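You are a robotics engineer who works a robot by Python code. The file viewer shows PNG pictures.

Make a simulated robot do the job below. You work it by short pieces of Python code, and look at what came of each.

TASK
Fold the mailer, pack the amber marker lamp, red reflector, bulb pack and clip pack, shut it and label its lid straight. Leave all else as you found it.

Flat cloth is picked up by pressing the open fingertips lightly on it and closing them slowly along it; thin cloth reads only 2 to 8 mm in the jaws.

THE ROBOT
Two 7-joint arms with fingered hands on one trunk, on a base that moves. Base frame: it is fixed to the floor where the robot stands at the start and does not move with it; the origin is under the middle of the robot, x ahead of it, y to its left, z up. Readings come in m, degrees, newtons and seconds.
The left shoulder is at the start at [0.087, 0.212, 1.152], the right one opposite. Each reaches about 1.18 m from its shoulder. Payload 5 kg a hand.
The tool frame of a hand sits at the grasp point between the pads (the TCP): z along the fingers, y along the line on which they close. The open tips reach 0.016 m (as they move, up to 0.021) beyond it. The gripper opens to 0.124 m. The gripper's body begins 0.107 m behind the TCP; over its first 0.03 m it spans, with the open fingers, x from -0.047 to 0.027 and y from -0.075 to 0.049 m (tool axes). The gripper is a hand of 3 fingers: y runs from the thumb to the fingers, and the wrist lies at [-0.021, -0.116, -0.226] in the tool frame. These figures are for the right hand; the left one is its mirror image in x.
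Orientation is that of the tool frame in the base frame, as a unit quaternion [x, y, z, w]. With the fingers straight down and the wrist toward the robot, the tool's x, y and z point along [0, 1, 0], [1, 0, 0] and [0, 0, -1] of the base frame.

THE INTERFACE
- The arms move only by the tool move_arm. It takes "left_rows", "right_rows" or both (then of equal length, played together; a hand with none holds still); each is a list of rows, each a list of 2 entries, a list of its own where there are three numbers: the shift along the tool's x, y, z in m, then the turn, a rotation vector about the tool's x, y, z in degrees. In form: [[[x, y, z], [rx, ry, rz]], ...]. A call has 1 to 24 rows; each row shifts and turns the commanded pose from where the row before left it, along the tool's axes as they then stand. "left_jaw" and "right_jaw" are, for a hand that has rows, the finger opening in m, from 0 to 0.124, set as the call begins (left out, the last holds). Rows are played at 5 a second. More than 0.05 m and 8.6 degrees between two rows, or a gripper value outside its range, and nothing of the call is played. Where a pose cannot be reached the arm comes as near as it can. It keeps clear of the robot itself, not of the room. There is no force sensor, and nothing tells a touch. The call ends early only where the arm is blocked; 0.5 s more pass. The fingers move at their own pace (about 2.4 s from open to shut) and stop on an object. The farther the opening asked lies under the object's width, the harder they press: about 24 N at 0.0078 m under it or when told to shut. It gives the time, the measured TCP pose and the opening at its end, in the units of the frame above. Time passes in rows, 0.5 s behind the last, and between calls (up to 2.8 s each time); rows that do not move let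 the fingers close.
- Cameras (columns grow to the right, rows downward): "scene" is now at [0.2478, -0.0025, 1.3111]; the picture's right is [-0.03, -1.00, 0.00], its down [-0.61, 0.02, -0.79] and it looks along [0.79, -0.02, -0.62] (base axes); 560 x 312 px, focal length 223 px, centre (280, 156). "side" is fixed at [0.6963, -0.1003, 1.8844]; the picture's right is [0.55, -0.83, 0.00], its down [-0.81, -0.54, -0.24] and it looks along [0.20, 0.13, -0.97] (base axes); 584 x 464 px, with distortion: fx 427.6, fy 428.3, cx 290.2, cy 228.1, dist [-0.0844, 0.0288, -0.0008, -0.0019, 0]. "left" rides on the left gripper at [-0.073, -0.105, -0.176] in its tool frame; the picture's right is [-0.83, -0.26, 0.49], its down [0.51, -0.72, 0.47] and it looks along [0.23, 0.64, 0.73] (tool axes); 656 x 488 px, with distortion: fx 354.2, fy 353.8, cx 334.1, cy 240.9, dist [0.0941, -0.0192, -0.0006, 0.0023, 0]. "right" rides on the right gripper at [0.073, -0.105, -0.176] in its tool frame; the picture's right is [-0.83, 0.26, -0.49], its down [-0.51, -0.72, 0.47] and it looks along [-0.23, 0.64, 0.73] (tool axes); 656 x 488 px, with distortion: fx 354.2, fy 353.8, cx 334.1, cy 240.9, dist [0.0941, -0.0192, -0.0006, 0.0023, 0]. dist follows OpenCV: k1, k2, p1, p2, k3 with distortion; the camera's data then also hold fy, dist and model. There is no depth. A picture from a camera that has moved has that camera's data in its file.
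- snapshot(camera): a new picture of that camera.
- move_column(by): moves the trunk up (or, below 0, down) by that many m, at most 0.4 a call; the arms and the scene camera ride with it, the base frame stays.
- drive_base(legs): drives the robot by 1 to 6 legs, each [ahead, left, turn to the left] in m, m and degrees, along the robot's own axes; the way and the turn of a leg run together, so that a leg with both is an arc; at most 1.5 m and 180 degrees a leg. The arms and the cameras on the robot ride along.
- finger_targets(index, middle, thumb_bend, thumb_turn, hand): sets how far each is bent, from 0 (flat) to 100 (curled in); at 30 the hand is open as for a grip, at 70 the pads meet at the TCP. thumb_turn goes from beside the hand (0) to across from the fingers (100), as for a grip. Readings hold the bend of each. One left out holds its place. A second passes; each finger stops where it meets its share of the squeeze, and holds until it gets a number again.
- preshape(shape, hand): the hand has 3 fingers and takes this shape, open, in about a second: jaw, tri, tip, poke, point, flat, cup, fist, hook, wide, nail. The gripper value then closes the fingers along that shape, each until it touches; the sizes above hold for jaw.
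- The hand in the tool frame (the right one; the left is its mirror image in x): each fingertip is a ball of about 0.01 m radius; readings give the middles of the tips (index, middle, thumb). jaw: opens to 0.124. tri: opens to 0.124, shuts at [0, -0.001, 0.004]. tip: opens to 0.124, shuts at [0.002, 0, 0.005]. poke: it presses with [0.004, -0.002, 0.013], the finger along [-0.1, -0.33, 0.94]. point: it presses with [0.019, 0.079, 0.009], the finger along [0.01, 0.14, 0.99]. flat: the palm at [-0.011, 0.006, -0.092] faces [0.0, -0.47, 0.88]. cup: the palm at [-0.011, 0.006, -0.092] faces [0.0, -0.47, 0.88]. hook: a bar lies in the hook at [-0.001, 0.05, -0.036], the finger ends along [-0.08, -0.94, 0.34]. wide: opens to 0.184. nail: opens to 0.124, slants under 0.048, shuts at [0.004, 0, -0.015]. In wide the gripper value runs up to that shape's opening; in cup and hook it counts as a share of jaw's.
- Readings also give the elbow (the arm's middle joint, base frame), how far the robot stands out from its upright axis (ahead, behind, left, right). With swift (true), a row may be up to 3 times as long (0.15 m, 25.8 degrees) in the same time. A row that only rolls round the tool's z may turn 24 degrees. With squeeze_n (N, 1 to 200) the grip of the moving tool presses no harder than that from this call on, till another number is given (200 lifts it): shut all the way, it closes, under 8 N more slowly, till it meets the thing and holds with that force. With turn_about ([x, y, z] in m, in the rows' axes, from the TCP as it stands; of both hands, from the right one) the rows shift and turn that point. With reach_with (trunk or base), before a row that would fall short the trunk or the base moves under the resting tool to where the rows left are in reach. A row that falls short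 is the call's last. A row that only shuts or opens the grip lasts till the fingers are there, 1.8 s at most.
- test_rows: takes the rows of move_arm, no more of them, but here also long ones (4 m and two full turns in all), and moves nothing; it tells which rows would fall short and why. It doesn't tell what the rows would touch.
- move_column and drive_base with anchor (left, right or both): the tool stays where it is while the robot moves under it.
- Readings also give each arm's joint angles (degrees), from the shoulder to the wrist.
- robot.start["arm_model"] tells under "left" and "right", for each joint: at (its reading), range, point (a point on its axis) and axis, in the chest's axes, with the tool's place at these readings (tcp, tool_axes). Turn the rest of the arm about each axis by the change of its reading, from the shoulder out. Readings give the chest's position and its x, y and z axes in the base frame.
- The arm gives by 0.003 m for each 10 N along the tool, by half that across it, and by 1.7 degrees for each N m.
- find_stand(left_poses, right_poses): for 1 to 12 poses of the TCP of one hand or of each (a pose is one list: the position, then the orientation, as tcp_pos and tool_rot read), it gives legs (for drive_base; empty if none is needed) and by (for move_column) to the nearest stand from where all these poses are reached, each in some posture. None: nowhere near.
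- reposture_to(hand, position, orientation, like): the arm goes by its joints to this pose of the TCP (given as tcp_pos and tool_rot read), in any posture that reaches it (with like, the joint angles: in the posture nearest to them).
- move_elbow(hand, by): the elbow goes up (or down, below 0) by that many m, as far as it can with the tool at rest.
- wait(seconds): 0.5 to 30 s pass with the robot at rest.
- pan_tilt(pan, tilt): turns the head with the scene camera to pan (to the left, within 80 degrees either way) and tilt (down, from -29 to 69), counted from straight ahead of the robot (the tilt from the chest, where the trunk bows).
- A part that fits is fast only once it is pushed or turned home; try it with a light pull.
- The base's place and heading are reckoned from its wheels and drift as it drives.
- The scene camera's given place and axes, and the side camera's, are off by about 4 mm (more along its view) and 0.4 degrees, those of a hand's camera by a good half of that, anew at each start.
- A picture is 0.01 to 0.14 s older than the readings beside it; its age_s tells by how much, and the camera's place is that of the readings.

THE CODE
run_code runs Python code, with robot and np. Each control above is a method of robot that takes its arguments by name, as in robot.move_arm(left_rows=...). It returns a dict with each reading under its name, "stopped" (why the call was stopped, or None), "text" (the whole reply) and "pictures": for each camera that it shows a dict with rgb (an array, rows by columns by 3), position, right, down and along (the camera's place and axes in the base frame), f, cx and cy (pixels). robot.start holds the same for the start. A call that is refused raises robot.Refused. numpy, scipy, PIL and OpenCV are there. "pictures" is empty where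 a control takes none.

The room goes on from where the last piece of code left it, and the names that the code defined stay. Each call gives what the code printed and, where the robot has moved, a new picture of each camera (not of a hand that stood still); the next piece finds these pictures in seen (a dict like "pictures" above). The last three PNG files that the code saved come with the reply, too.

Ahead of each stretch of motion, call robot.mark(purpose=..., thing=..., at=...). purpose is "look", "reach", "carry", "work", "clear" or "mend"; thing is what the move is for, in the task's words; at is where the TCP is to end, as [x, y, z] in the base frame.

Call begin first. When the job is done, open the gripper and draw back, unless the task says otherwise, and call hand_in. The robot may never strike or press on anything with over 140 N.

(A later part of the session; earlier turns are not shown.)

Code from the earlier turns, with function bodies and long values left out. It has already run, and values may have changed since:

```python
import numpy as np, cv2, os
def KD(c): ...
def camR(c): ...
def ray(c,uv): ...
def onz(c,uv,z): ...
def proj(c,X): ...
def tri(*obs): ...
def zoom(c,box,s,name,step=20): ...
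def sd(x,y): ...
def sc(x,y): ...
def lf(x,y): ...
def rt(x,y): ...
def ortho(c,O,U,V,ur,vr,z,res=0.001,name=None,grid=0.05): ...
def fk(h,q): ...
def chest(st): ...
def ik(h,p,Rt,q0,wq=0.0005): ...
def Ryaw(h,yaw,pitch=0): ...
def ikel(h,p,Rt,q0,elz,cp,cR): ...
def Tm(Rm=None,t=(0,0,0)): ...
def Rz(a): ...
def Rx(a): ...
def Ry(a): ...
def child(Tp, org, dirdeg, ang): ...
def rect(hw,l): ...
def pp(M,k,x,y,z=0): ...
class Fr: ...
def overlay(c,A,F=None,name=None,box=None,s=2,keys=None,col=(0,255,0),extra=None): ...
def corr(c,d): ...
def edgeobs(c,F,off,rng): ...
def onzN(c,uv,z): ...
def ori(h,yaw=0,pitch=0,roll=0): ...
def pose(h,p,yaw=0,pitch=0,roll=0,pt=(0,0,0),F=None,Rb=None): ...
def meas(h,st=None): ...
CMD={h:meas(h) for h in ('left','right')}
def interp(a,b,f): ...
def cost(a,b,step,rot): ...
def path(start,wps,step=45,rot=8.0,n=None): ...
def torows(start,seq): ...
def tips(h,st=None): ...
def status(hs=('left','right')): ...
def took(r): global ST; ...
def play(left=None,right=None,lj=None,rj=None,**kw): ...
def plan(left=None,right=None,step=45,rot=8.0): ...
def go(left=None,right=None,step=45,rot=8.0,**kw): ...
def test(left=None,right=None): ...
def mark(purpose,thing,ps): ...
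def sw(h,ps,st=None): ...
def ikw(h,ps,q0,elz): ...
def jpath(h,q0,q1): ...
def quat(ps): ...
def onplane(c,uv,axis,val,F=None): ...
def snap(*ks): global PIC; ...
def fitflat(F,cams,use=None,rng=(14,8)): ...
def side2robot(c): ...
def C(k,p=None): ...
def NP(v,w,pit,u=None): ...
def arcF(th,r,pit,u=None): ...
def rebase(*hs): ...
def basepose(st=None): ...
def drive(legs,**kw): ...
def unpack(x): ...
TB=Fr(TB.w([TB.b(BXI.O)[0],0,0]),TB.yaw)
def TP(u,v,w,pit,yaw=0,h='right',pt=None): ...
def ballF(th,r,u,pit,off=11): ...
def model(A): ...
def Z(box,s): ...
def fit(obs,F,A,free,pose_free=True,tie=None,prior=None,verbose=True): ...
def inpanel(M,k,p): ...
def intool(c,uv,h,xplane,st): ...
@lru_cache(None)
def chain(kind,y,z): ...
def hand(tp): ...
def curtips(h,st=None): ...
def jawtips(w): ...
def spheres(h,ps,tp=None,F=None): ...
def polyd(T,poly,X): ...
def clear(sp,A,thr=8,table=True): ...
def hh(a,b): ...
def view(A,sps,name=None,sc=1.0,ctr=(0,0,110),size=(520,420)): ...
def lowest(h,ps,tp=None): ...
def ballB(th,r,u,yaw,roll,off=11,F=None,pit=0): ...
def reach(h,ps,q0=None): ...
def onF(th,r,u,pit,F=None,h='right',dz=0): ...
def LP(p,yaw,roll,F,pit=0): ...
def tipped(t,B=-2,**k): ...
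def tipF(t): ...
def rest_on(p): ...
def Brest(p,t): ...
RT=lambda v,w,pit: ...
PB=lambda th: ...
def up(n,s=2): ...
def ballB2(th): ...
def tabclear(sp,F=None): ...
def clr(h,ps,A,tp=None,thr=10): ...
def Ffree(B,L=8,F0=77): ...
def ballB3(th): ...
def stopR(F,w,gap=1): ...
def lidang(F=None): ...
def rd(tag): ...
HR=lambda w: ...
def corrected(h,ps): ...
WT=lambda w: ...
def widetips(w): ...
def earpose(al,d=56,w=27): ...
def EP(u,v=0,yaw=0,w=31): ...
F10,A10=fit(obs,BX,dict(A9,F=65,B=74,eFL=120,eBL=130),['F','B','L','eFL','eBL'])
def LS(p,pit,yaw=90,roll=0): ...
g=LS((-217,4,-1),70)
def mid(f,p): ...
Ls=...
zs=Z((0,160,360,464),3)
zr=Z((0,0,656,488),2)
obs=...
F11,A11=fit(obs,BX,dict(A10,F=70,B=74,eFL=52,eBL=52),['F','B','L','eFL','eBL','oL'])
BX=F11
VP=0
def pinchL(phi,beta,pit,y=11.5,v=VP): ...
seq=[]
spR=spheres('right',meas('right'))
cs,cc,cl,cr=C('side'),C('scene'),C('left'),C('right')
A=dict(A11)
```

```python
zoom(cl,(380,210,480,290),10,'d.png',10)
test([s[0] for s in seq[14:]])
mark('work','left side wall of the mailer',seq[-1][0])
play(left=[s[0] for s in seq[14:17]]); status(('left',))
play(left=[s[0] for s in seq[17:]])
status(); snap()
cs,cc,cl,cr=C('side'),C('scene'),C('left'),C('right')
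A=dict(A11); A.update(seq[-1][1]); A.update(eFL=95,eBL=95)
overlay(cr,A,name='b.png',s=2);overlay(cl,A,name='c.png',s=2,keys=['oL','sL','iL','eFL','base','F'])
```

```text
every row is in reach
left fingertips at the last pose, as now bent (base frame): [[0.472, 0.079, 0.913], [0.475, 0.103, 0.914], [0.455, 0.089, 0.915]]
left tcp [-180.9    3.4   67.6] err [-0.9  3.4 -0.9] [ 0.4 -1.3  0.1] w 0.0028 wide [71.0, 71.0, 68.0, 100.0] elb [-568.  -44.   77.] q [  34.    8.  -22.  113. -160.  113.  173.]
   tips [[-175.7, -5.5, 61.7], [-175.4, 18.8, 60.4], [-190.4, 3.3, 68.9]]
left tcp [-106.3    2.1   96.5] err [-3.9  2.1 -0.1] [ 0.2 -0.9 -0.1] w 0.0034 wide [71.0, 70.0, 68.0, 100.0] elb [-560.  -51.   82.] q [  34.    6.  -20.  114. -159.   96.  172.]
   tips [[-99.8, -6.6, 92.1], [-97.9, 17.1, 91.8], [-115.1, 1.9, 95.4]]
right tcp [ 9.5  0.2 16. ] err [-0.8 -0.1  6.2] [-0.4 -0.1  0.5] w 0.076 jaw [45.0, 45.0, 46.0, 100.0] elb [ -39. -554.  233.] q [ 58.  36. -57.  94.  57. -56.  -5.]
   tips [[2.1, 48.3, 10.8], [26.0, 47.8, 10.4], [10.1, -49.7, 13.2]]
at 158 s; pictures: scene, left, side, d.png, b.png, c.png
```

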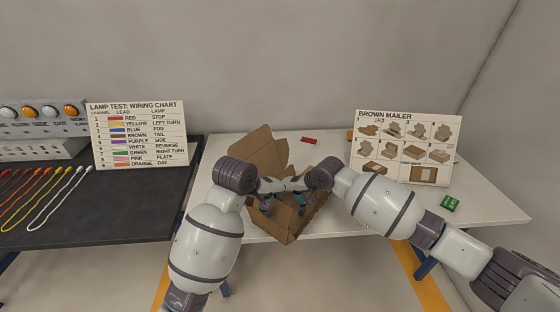

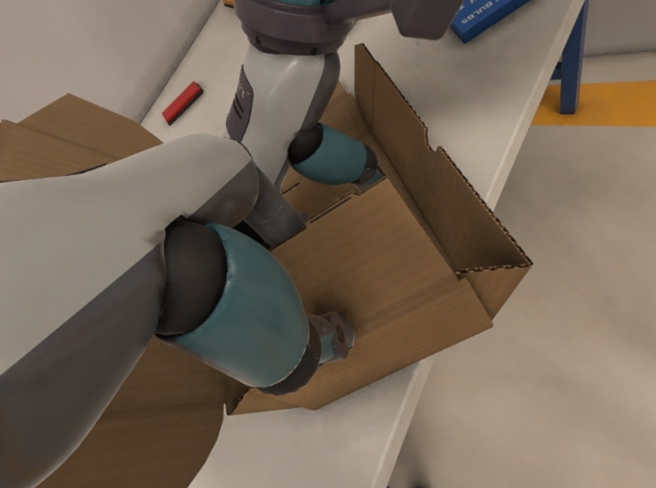

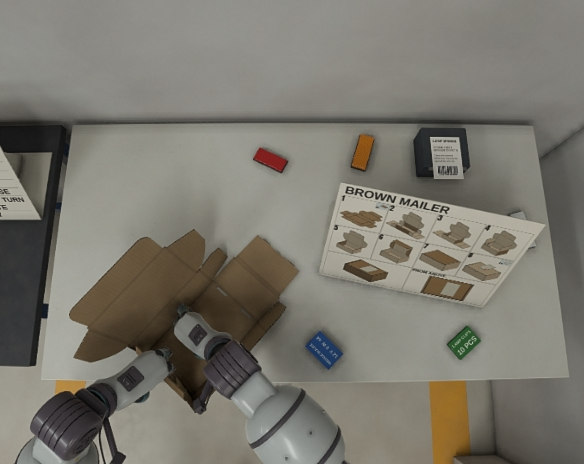

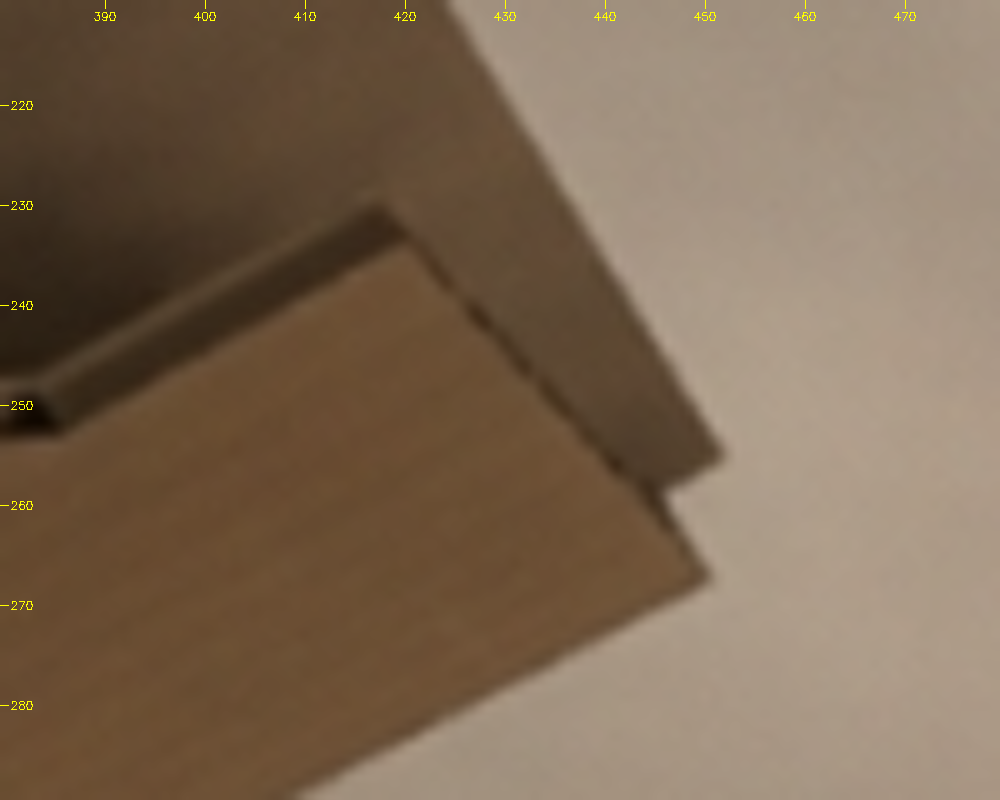

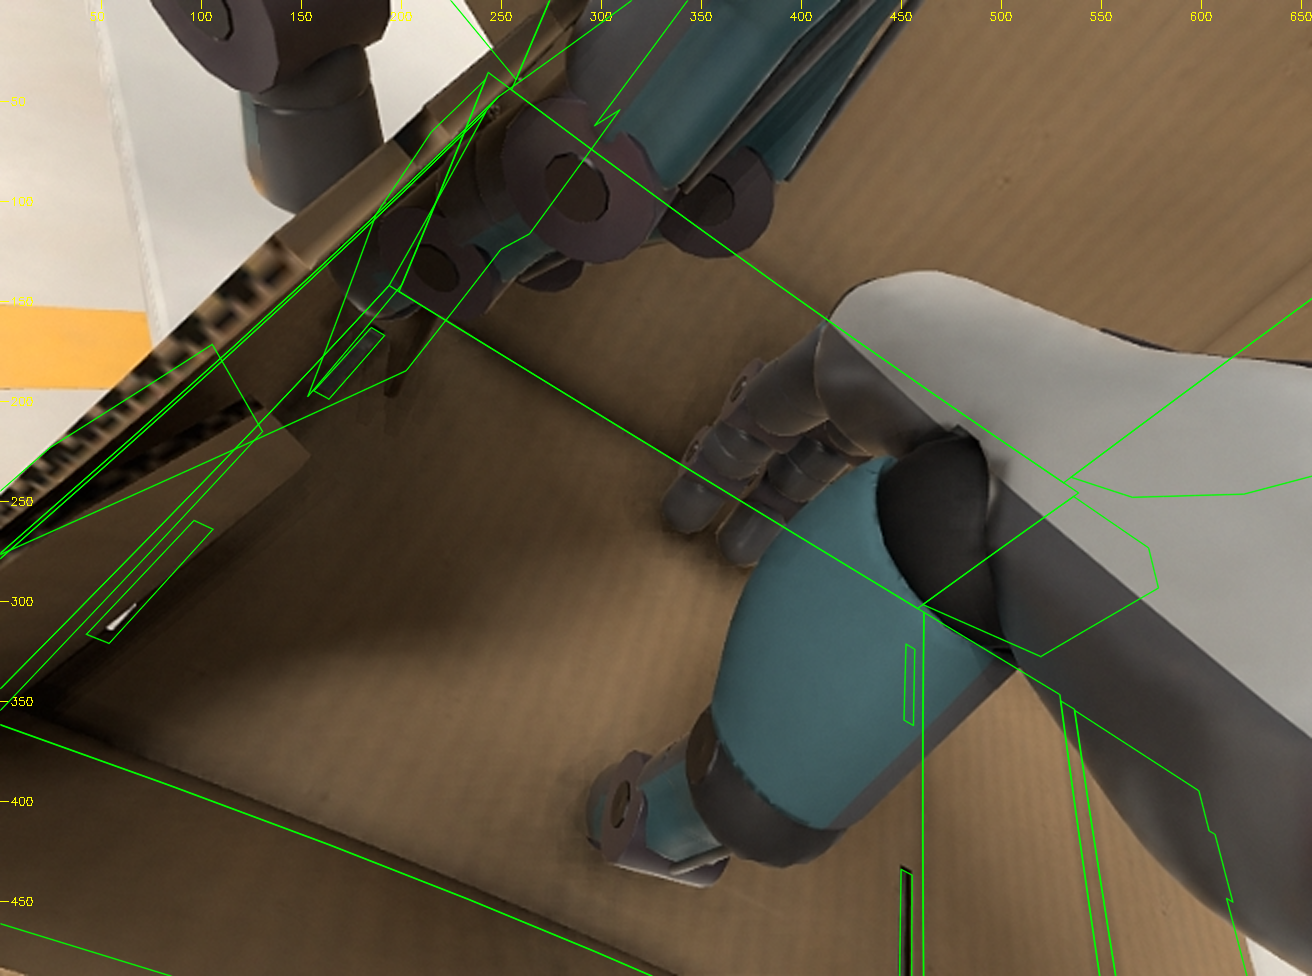

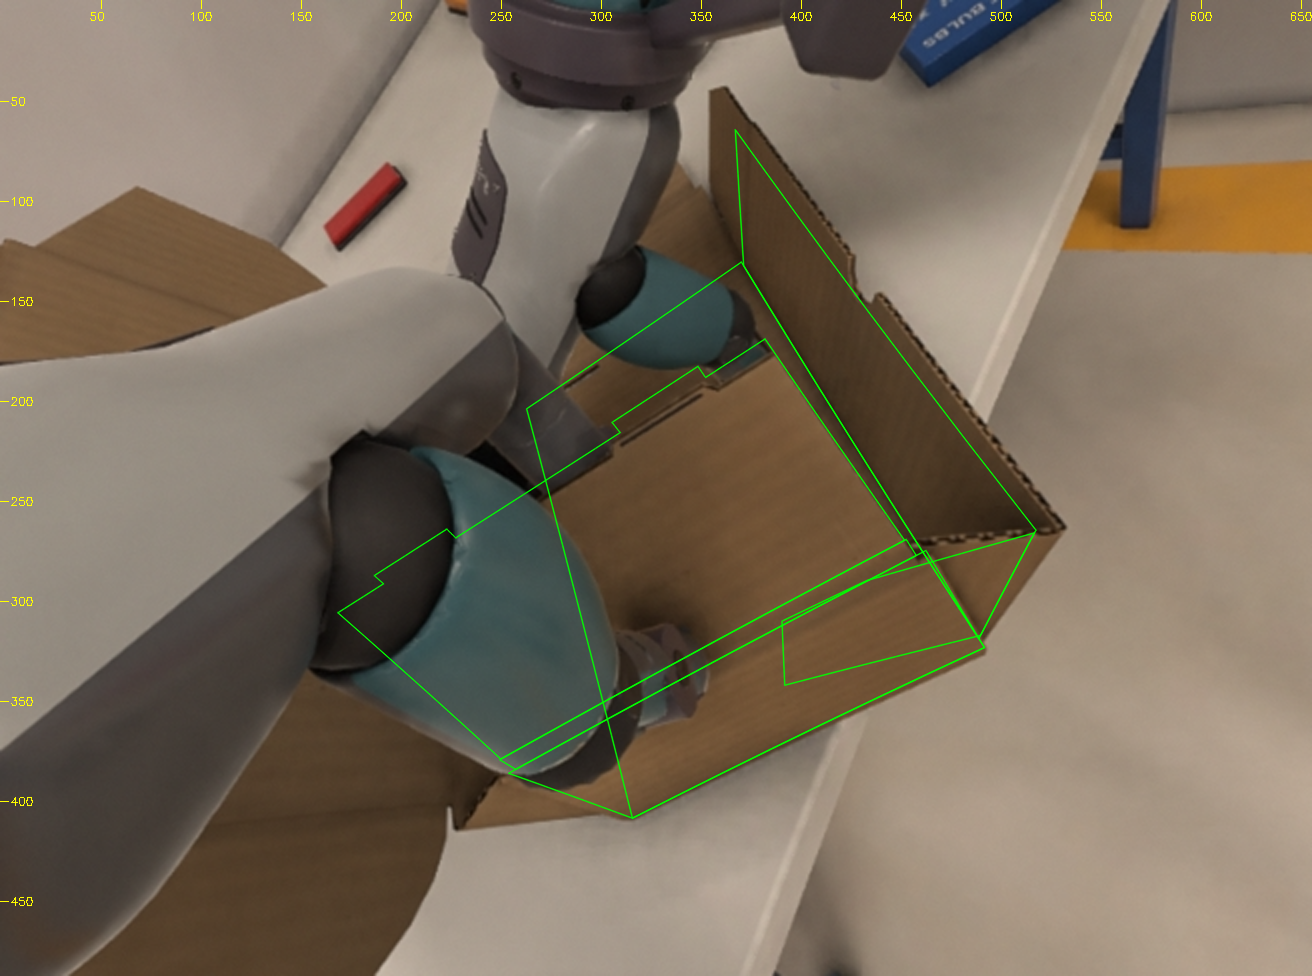

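```python
RL2=76
def WP(u,v=0,w=30,yaw=0,pit=0): return pose('left',(u,v,w),yaw,pit,RL2)
c0=CMD['left']; g=WP(-185,4,34)
def mid(f,p): return (BX.w(np.array(p,float)),interp(c0,g,f)[1])
wps=[mid(0.03,(-128,0,97)),mid(0.08,(-152,0,98)),mid(0.14,(-168,0,125)),mid(0.25,(-182,0,166)),mid(0.5,(-235,0,160)),mid(0.8,(-245,0,105)),mid(0.97,(-225,2,50)),g]
Ls=path(c0,wps,step=28,rot=7.5); print(len(Ls))
spR=spheres('right',meas('right'))
for i,p in enumerate(Ls):
    op=min(0.18,0.003+0.010*(i+1)); phi=max(48,96-18*(i+1))
    A=dict(A11,F=66,B=68,oL=phi,sL=5,iL=45 if i>2 else 30,eFL=80,eBL=80)
    print(i,BX.b(p[0]).round(),round(op,3),clr('left',p,A,widetips(op),8),hh(spheres('left',p,widetips(op)),spR)[0])
test(Ls[:24])
for op in (0.18,0.165,0.156,0.15):
    X,r,nm=spheres('left',WP(0,0,30),widetips(op))
    o=[]
    for s in (1,-1):
        m=(np.sign(X[:,1])==s)&np.array([x[:2] in('id','mi','th') for x in nm]); d=np.abs(X[m,1])-77; rr=r[m]; k=d<rr
        uu=np.where(d[k]>0,X[m][k,0]+np.sqrt(np.maximum(rr[k]**2-d[k]**2,0)),X[m][k,0]+rr[k]); j=uu.argmax(); o.append((uu.max().round(),X[m][k][j,2].round(),str(nm[m][k][j])))
    print(op,o,X[nm=='idx3'][-1].round(),X[nm=='mid3'][-1].round(),X[nm=='th3'][-1].round())
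```

```text
18
0 [-129.   -0.   97.] 0.013 ([(1, 'iL', 'th3'), (4, 'sL', 'th3'), (8, 'iL', 'mid3')], (83, 'mid3')) 57
1 [-154.   -0.  101.] 0.023 ([(4, 'iL', 'th3')], (87, 'mid3')) 79
2 [-168.   -0.  124.] 0.033 ([(-1, 'iL', 'th3')], (111, 'mid3')) 96
3 [-176.    0.  147.] 0.043 ([], (135, 'mid3')) 104
4 [-185.   -0.  166.] 0.053 ([], (154, 'mid3')) 111
5 [-198.    0.  164.] 0.063 ([], (154, 'mid3')) 122
6 [-211.   -0.  163.] 0.073 ([], (154, 'mid3')) 133
7 [-224.   -0.  161.] 0.083 ([], (154, 'mid3')) 146
8 [-235.   -0.  158.] 0.093 ([], (151, 'mid3')) 159
9 [-237.   -0.  147.] 0.103 ([], (141, 'mid3')) 169
10 [-240.   -0.  135.] 0.113 ([], (129, 'mid3')) 175
11 [-242.   -0.  124.] 0.123 ([], (118, 'mid3')) 181
12 [-244.    0.  112.] 0.133 ([], (106, 'mid3')) 190
13 [-242.    0.   98.] 0.143 ([], (90, 'mid3')) 198
14 [-235.    1.   78.] 0.153 ([], (67, 'mid3')) 199
15 [-228.    2.   58.] 0.163 ([], (43, 'mid3')) 199
16 [-210.    3.   44.] 0.173 ([], (26, 'mid3')) 191
17 [-185.    4.   34.] 0.18 ([], (15, 'mid3')) 179
left hand would fall short: row 9, 10, 11, 12, 13, 14, 15, 16, 17, 18 (row 9: the arm would meet the robot's body; short by 0.009 m and 5.0 degrees; another posture of the arm reaches the last pose; with reach_with the robot looks for a place from which the rows are in reach)
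left fingertips at the last pose, as now bent (base frame): [[0.392, 0.109, 0.86], [0.388, 0.111, 0.838], [0.387, 0.093, 0.853]]
0.18 [(np.float64(-50.0), np.float64(55.0), 'idx2'), (np.float64(-47.0), np.float64(45.0), 'th2')] [-14. 100.  42.] [-20. 100.  19.] [ -17. -100.   34.]
0.165 [(np.float64(-37.0), np.float64(50.0), 'idx2'), (np.float64(-35.0), np.float64(42.0), 'th2')] [-9. 92. 41.] [-15.  92.  17.] [-12. -93.  33.]
0.156 [(np.float64(-25.0), np.float64(48.0), 'idx2'), (np.float64(-18.0), np.float64(36.0), 'th3')] [-5. 88. 40.] [-11.  88.  16.] [ -8. -88.  32.]
0.15 [(np.float64(3.0), np.float64(39.0), 'idx3'), (np.float64(-1.0), np.float64(31.0), 'th3')] [-2. 85. 39.] [-8. 85. 15.] [ -6. -86.  31.]
at 158 s; pictures: scene, side
```

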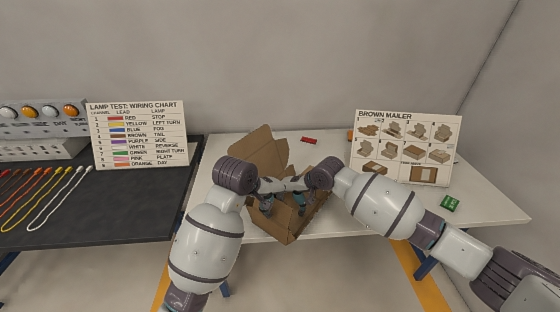

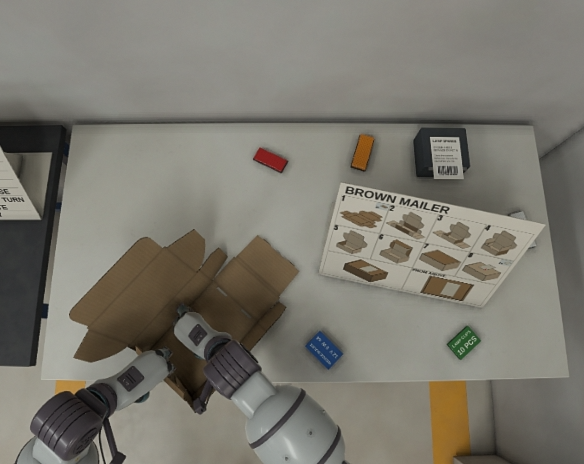

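```python
def tst(left=None,right=None):
    a={}
    for h,s in (('left',left),('right',right)):
        if s: a[h+'_rows']=torows(CMD[h],s)
    return robot.test_rows(**a)['text'].split('\n')[0][:260]
g=WP(-185,4,34)
for name,wps in dict(
 a=[LS((-128,0,93),0),LS((-152,0,95),5),LS((-168,0,122),12),LS((-185,0,163),22),LS((-235,0,150),45),LS((-245,0,110),60,80,15),pose('left',(-235,0,65),40,35,62),g],
 b=[LS((-128,0,93),0),LS((-152,0,95),5),LS((-168,0,122),12),LS((-185,0,163),22),LS((-235,0,150),45),LS((-245,0,120),68),g],
 c=[LS((-128,0,93),0),LS((-152,0,95),5),LS((-168,0,122),12),LS((-185,0,163),22),LS((-235,0,140),50),WP(-235,0,60),g],
 ).items():
    s=path(c0,wps,step=28,rot=8.3); print(name,len(s),tst(s[:24]))
```

```text
a 21 every row is in reach
b 21 left hand would fall short: row 18 (row 18: the arm would meet the robot's body; short by 0.009 m and 8.0 degrees; another posture of the arm reaches the last pose; with reach_with the robot looks for a place from which the rows are in reach)
c 22 left hand would fall short: row 15, 17, 18, 19, 20, 21, 22 (row 15: the arm would meet the robot's body; short by 0.003 m and 4.0 degrees; another posture of the arm reaches the last pose; with reach_with the robot looks for a place from which the rows are in
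at 158 s; pictures: scene, side
```

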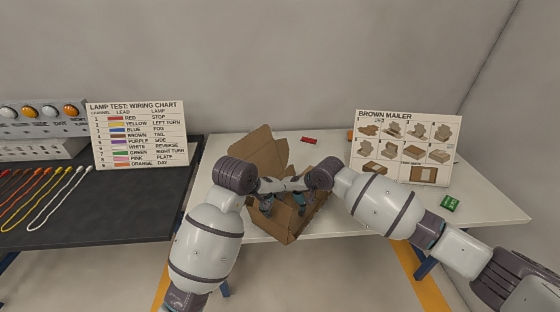

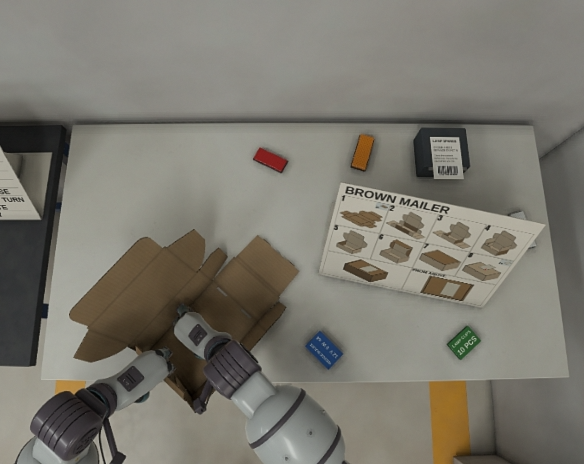

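```python
wps=[LS((-128,0,93),0),LS((-152,0,95),5),LS((-168,0,122),12),LS((-185,0,163),22),LS((-235,0,150),45),LS((-245,0,110),60,80,15),pose('left',(-235,0,65),40,35,62),g]
Ls=path(c0,wps,step=28,rot=8.3)
bad=False
for i,p in enumerate(Ls):
    op=min(0.18,0.003+0.010*(i+1)); phi=max(48,96-18*(i+1))
    A=dict(A11,F=66,B=68,oL=phi,sL=5,iL=45 if i>2 else 30,eFL=80,eBL=80)
    c=clr('left',p,A,widetips(op),3); 
    if c[0] or c[1][0]<10: print(i,BX.b(p[0]).round(),round(op,3),c)
print(tst(Ls+[WP(-140),WP(-95)]))
mark('reach','left end of the mailer (hold its three walls)',WP(-95))
play(left=Ls,right=[CMD['right']],lj=0.184,rj=0.045)
status(); snap()
cs,cc,cl,cr=C('side'),C('scene'),C('left'),C('right')
overlay(cr,A,name='b.png',s=2);overlay(cl,A,name='c.png',s=2);overlay(cs,A,name='a.png',box=(0,160,360,464),s=3)
```

```text
0 [-129.   -0.   97.] 0.013 ([(1, 'iL', 'th3')], (85, 'idx3'))
2 [-169.   -0.  125.] 0.033 ([(-1, 'iL', 'th3')], (115, 'th3'))
every row is in reach
left tcp [-187.3    6.2   29.9] err [-2.3  2.2 -4.1] [ 0.2 -1.4  0.3] w 0.1829 wide [15.0, 16.0, 0.0, 100.0] elb [-838. -219.   66.] q [ -5.  11. -21. 117. -58. -27. 143.]
   tips [[-204.1, 107.5, 43.4], [-208.5, 108.1, 19.0], [-205.6, -95.8, 33.4]]
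right tcp [10.   1.5 17. ] err [-0.3  1.2  7.2] [-0.8  0.1  0.3] w 0.0467 jaw [55.0, 55.0, 55.0, 100.0] elb [ -37. -552.  235.] q [ 58.  35. -57.  94.  57. -56.  -5.]
   tips [[1.6, 33.5, 12.0], [26.6, 33.5, 12.7], [9.0, -33.2, 12.8]]
at 163 s; pictures: scene, right, left, side, b.png, c.png, a.png
```

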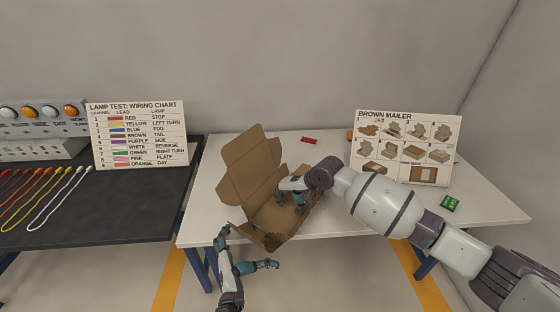

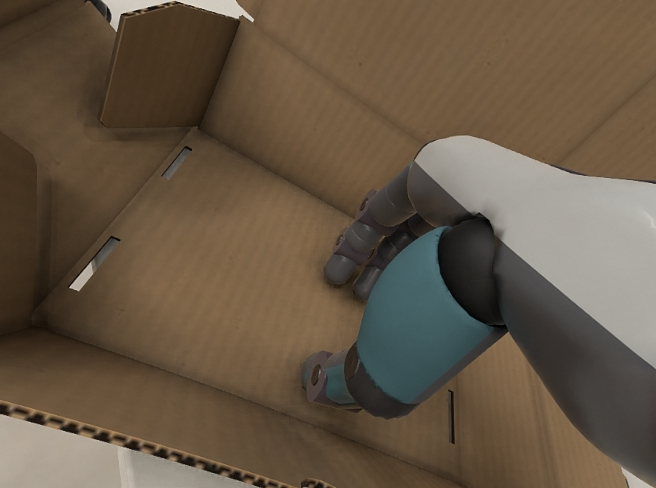

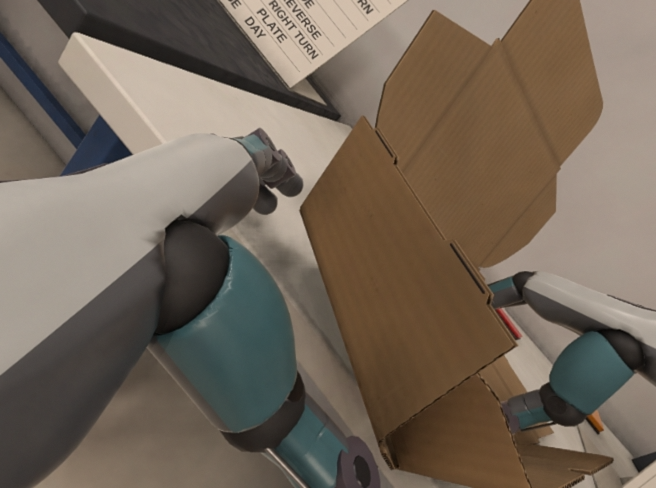

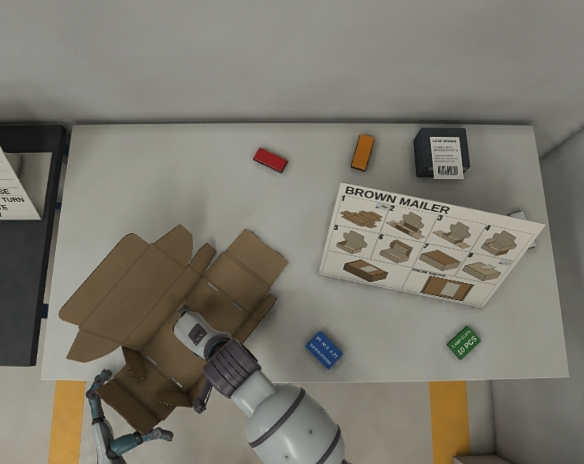

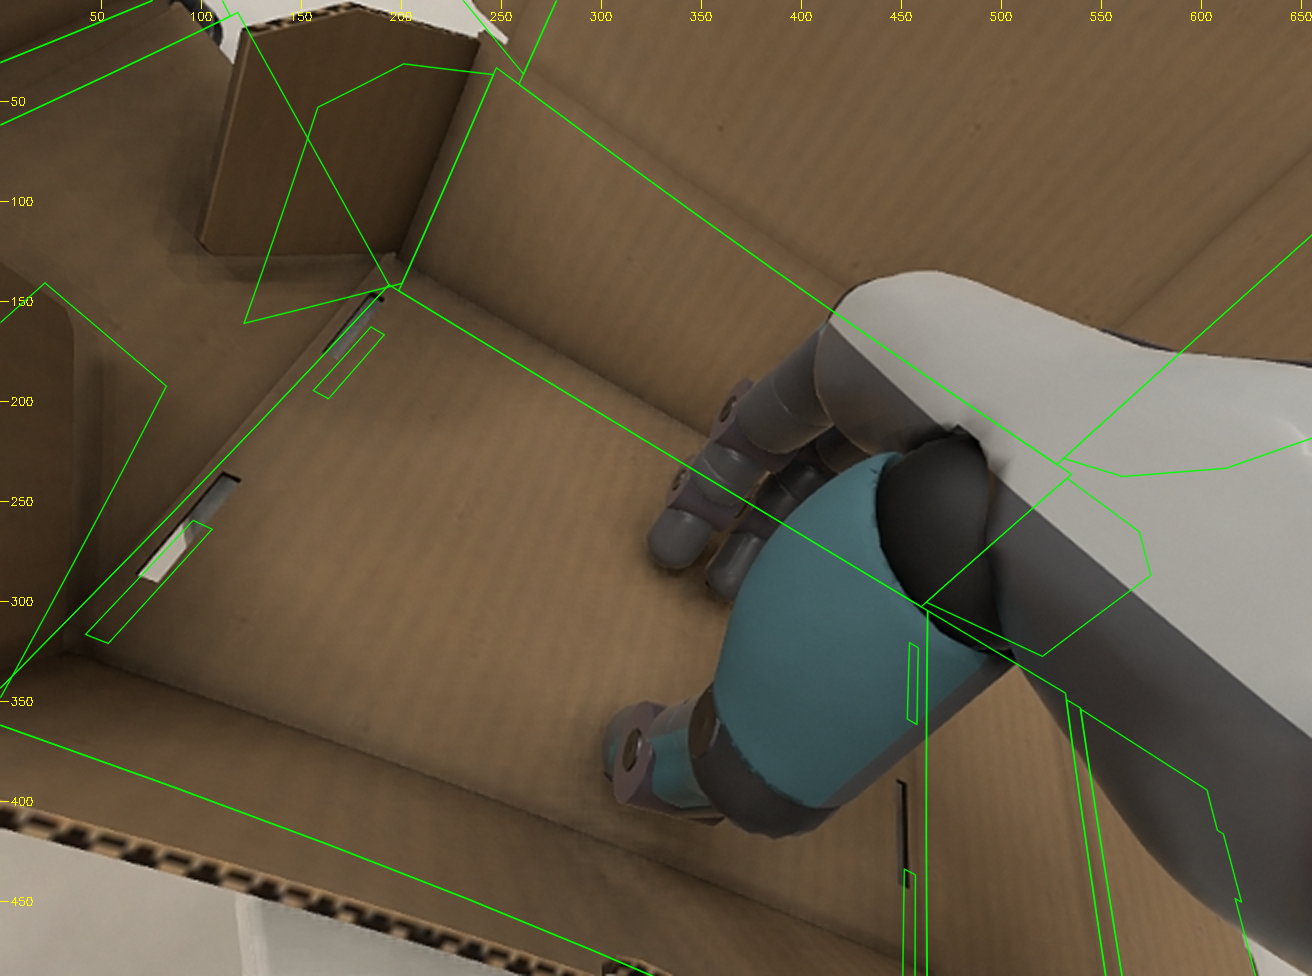

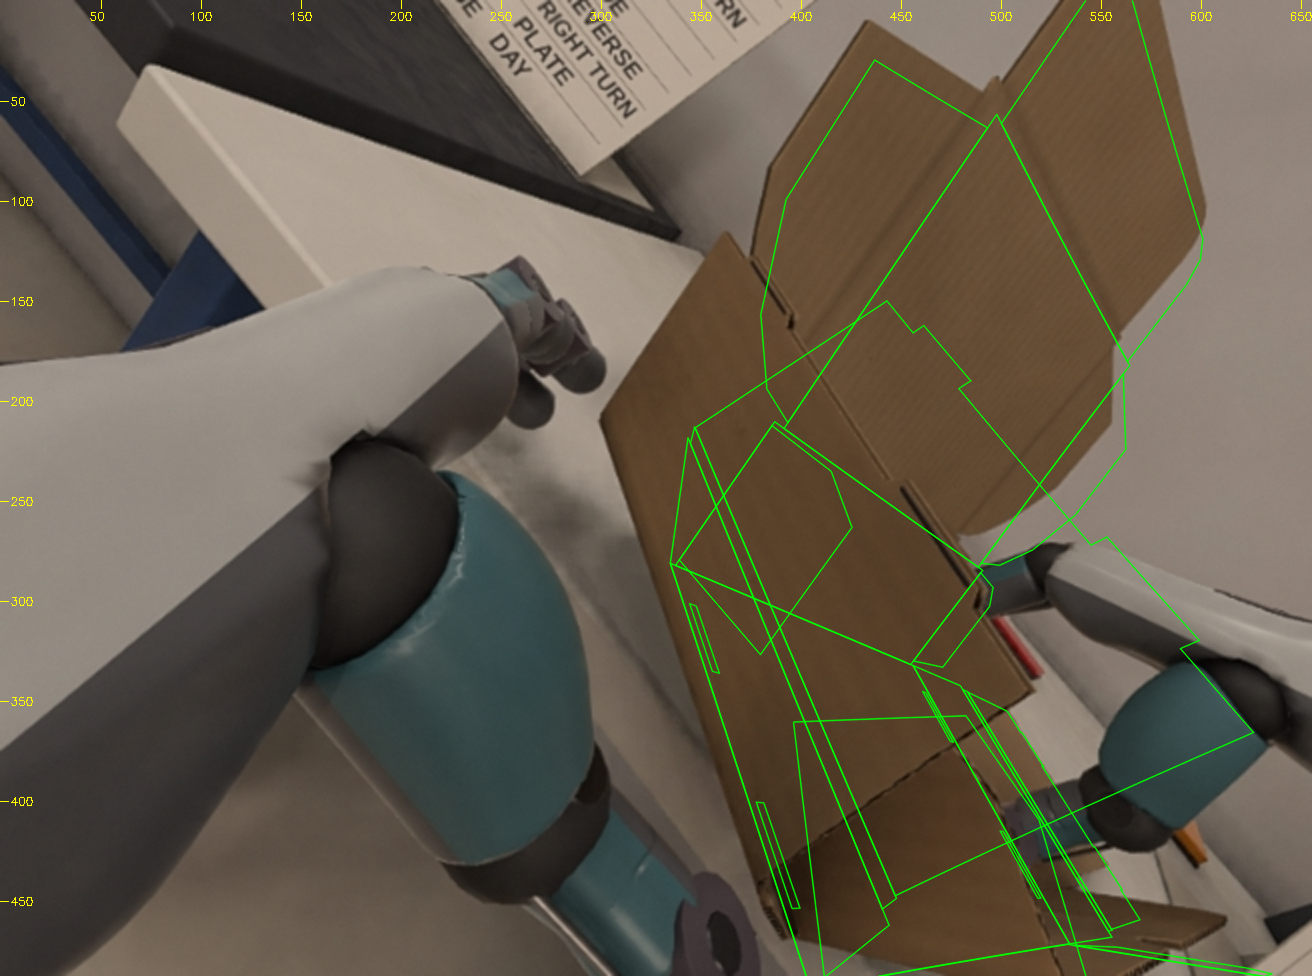

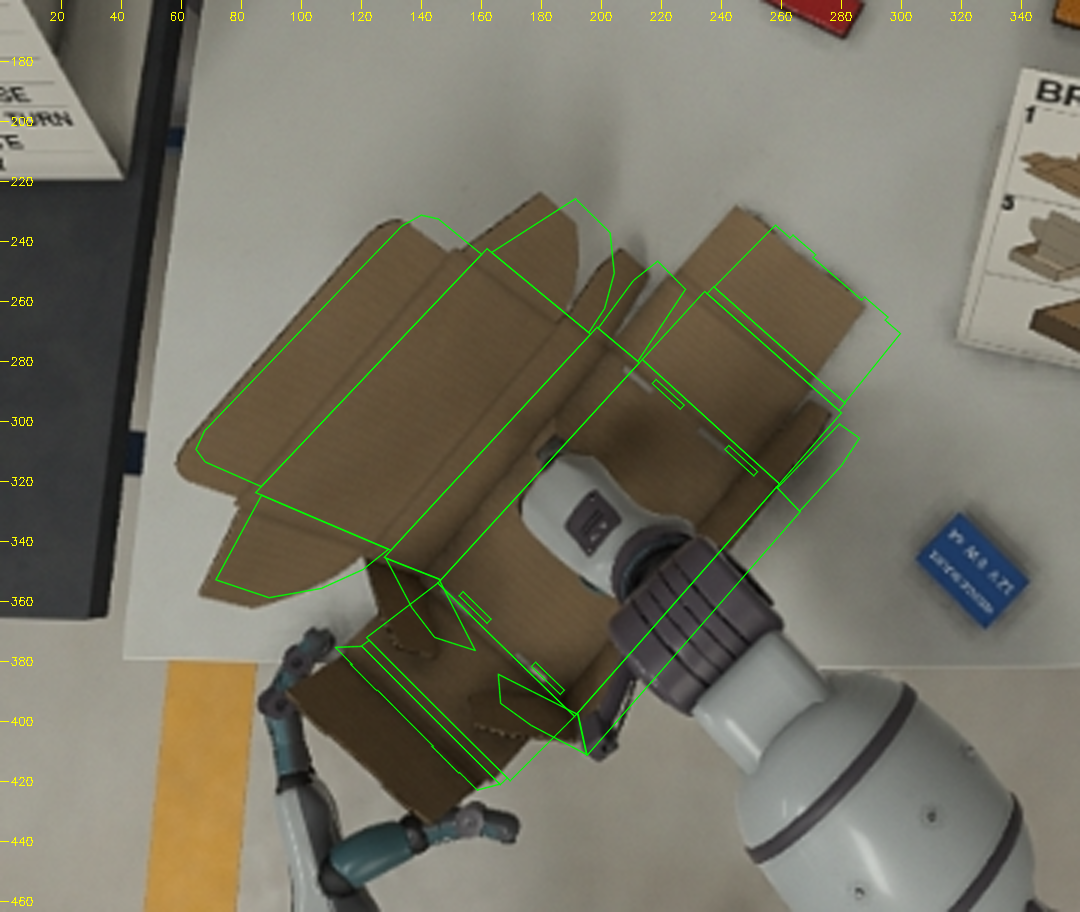

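```python
zs=Z((0,160,360,464),3); zr=Z((0,0,656,488),2)
obs=[(cs,zs(866,308),'iR',(70.5,73.7)),(cs,zs(738,206),'iR',(-70.5,73.7)),(cs,zs(828,408),'eFR',(59,72)),(cs,zs(199,593),'dL',(119,66.7)),(cs,zs(541,192),'dR',(-119,66.7)),(cs,zs(638,379),'base',(114.2,41)),(cs,zs(711,438),'base',(114.2,-41)),
(cs,zs(287,692),'iL',(70.5,73.7)),(cs,zs(432,822),'iL',(-70.5,73.7)),
(cr,zr(354,326),'base',(-114.2,41)),(cr,zr(190,528),'base',(-114.2,-41)),(cr,zr(904,835),'base',(114.2,-41)),(cr,zr(482,32),'B',(-117.5,76.5)),(cr,zr(244,29),'eBL',(59,72)),(cs,zs(474,728),'eFL',(-59,72)),
(cl,zr(727,233),'iL',(70.5,73.7)),(cl,zr(1033,691),'iL',(-70.5,73.7)),(cl,zr(600,420),'iL',(73.5,0)),(cl,zr(757,885),'iL',(-73.5,0)),(cl,zr(868,20),'dL',(119,66.7)),(cl,zr(997,77),'L',(-110.3,148.8)),(cl,zr(1224,916),'eFR',(59,72))]
F12,A12=fit(obs,Fr(BX.O+BX.R@np.array([0,0.018,0]),BX.yaw+2),dict(A11,F=66,B=68,oL=28,sL=5,iL=40,eFL=62,eBL=66),['F','B','L','eFL','eBL','oL','sL','iL'])
BX=F12; status(); print(TB.b(BX.O).round(),BX.yaw-TB.yaw)
overlay(cl,A12,name='c.png',s=2);overlay(cr,A12,name='b.png',s=2)
```

```text
dpose [-4.4  2.3  1.1] {'F': 64.3, 'B': 70.9, 'L': -0.7, 'eFL': 59.5, 'eBL': 66.3, 'oL': 31.0, 'sL': 0.4, 'iL': 45.3} res [0.7 0.1 2.  0.3 0.7 0.4 1.7 0.4 0.6 0.9 0.7 0.4 1.2 0.1 0.4 2.  2.3 1.2 2.  0.4 0.9 7.2]
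left tcp [-183.3   -4.2   29.9] err [-2.2  2.3 -4.1] [ 0.1 -1.4  0.3] w 0.1829 wide [15.0, 16.0, 0.0, 100.0] elb [-845. -194.   66.] q [ -5.  11. -21. 117. -58. -27. 143.]
   tips [[-194.6, 97.9, 43.4], [-199.0, 98.7, 19.0], [-207.0, -105.0, 33.4]]
right tcp [ 13.5 -19.5  17. ] err [-0.2  1.2  7.2] [-0.8  0.2  0.3] w 0.0467 jaw [55.0, 55.0, 55.0, 100.0] elb [ -63. -570.  235.] q [ 58.  35. -57.  94.  57. -56.  -5.]
   tips [[6.8, 13.0, 12.0], [31.8, 11.6, 12.7], [10.6, -54.0, 12.8]]
[ 26. 115.   0.] 51.87600906804506
at 163 s; pictures: c.png, b.png
```

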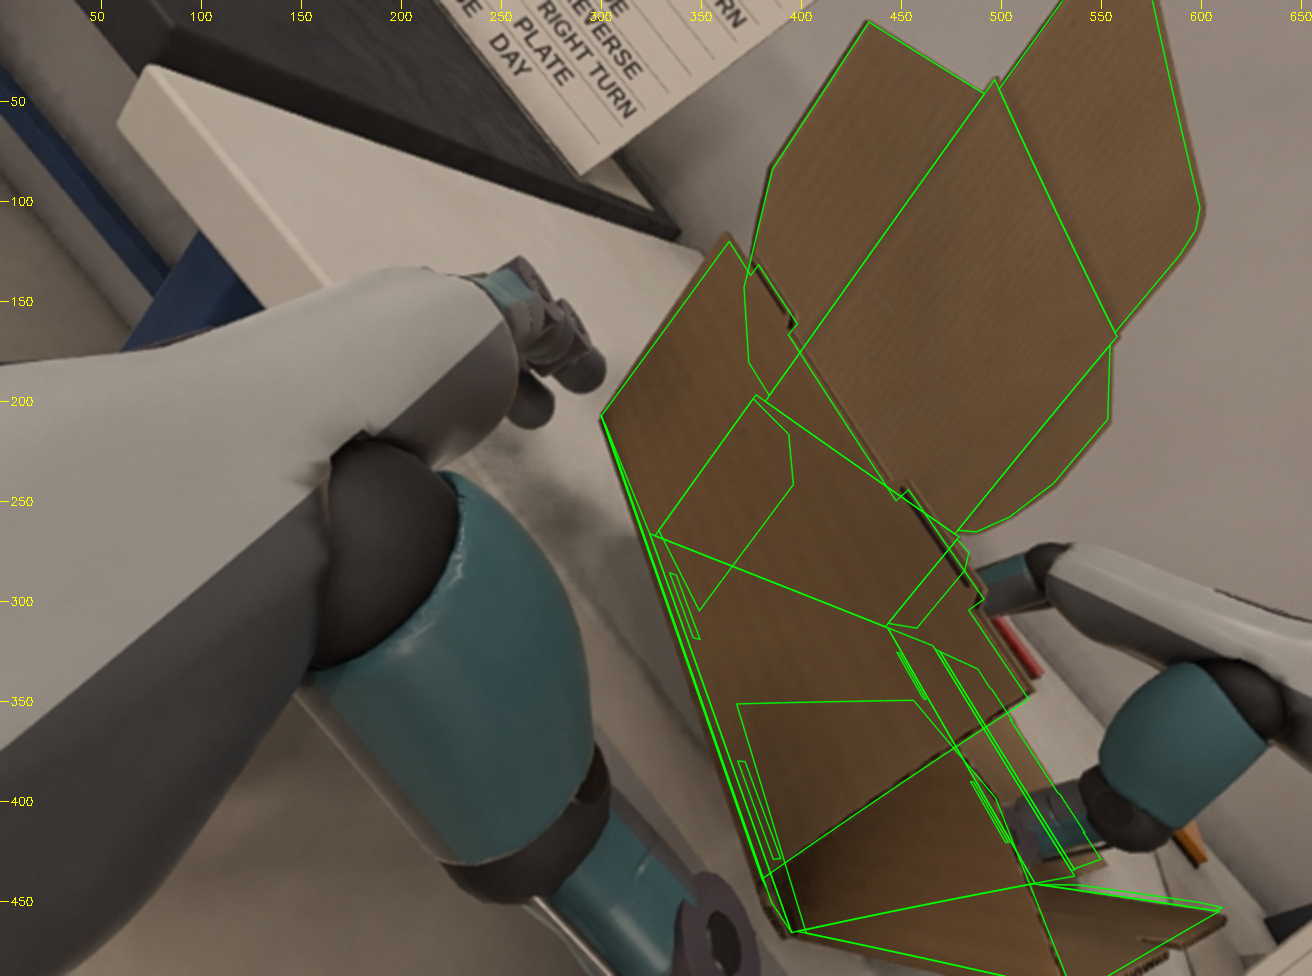

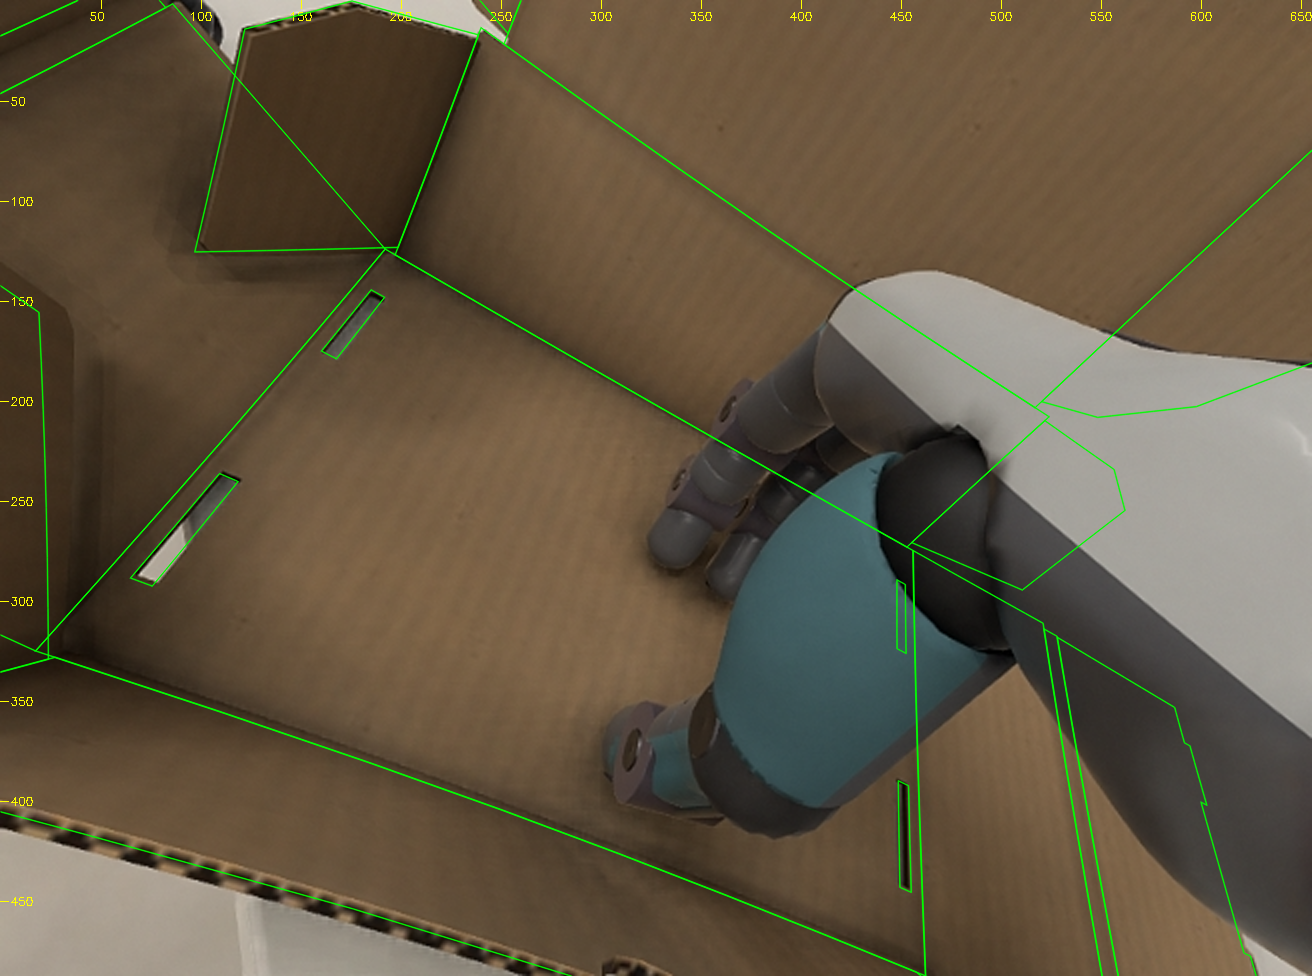

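```python
rebase('left')
Ls=[WP(u,-1,30) for u in (-165,-148,-133,-119,-106,-96)]
print(tst(Ls))
play(left=Ls)
status(('left',))
play(left=[Ls[-1]]*7,lj=0.13,squeeze_n=12)
status(); snap()
cs,cc,cl,cr=C('side'),C('scene'),C('left'),C('right')
A=dict(A12,F=80,B=88,oL=85,eFL=88,eBL=88)
overlay(cr,A,name='b.png',s=2);overlay(cl,A,name='c.png',s=2);overlay(cs,A,name='a.png',box=(0,160,360,464),s=3)
```

```text
every row is in reach
left tcp [-99.2  -1.7  31.6] err [-3.2 -0.7  1.6] [-0.2  0.1 -0.3] w 0.184 wide [13.0, 16.0, 0.0, 100.0] elb [-759. -173.   44.] q [  5.   8. -26. 110. -56. -36. 141.]
   tips [[-117.1, 101.3, 43.7], [-119.6, 100.4, 20.6], [-118.9, -105.6, 36.4]]
left tcp [-97.9  -2.1  30. ] err [-1.9 -1.1  0. ] [-0.1  0.1 -1.1] w 0.1786 wide [17.0, 20.0, 0.0, 100.0] elb [-759. -167.   47.] q [  5.   8. -27. 110. -55. -35. 141.]
   tips [[-110.5, 95.5, 41.7], [-111.1, 91.0, 17.3], [-118.8, -104.2, 34.9]]
right tcp [ 15.8 -21.1  15.9] err [ 2.1 -0.5  6.1] [-1.  -0.2  0.6] w 0.046 jaw [56.0, 55.0, 55.0, 100.0] elb [ -62. -568.  237.] q [ 58.  35. -58.  94.  57. -56.  -6.]
   tips [[9.1, 11.3, 10.8], [34.0, 10.0, 11.6], [13.8, -54.7, 12.6]]
at 167 s; pictures: scene, left, side, b.png, c.png, a.png
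```

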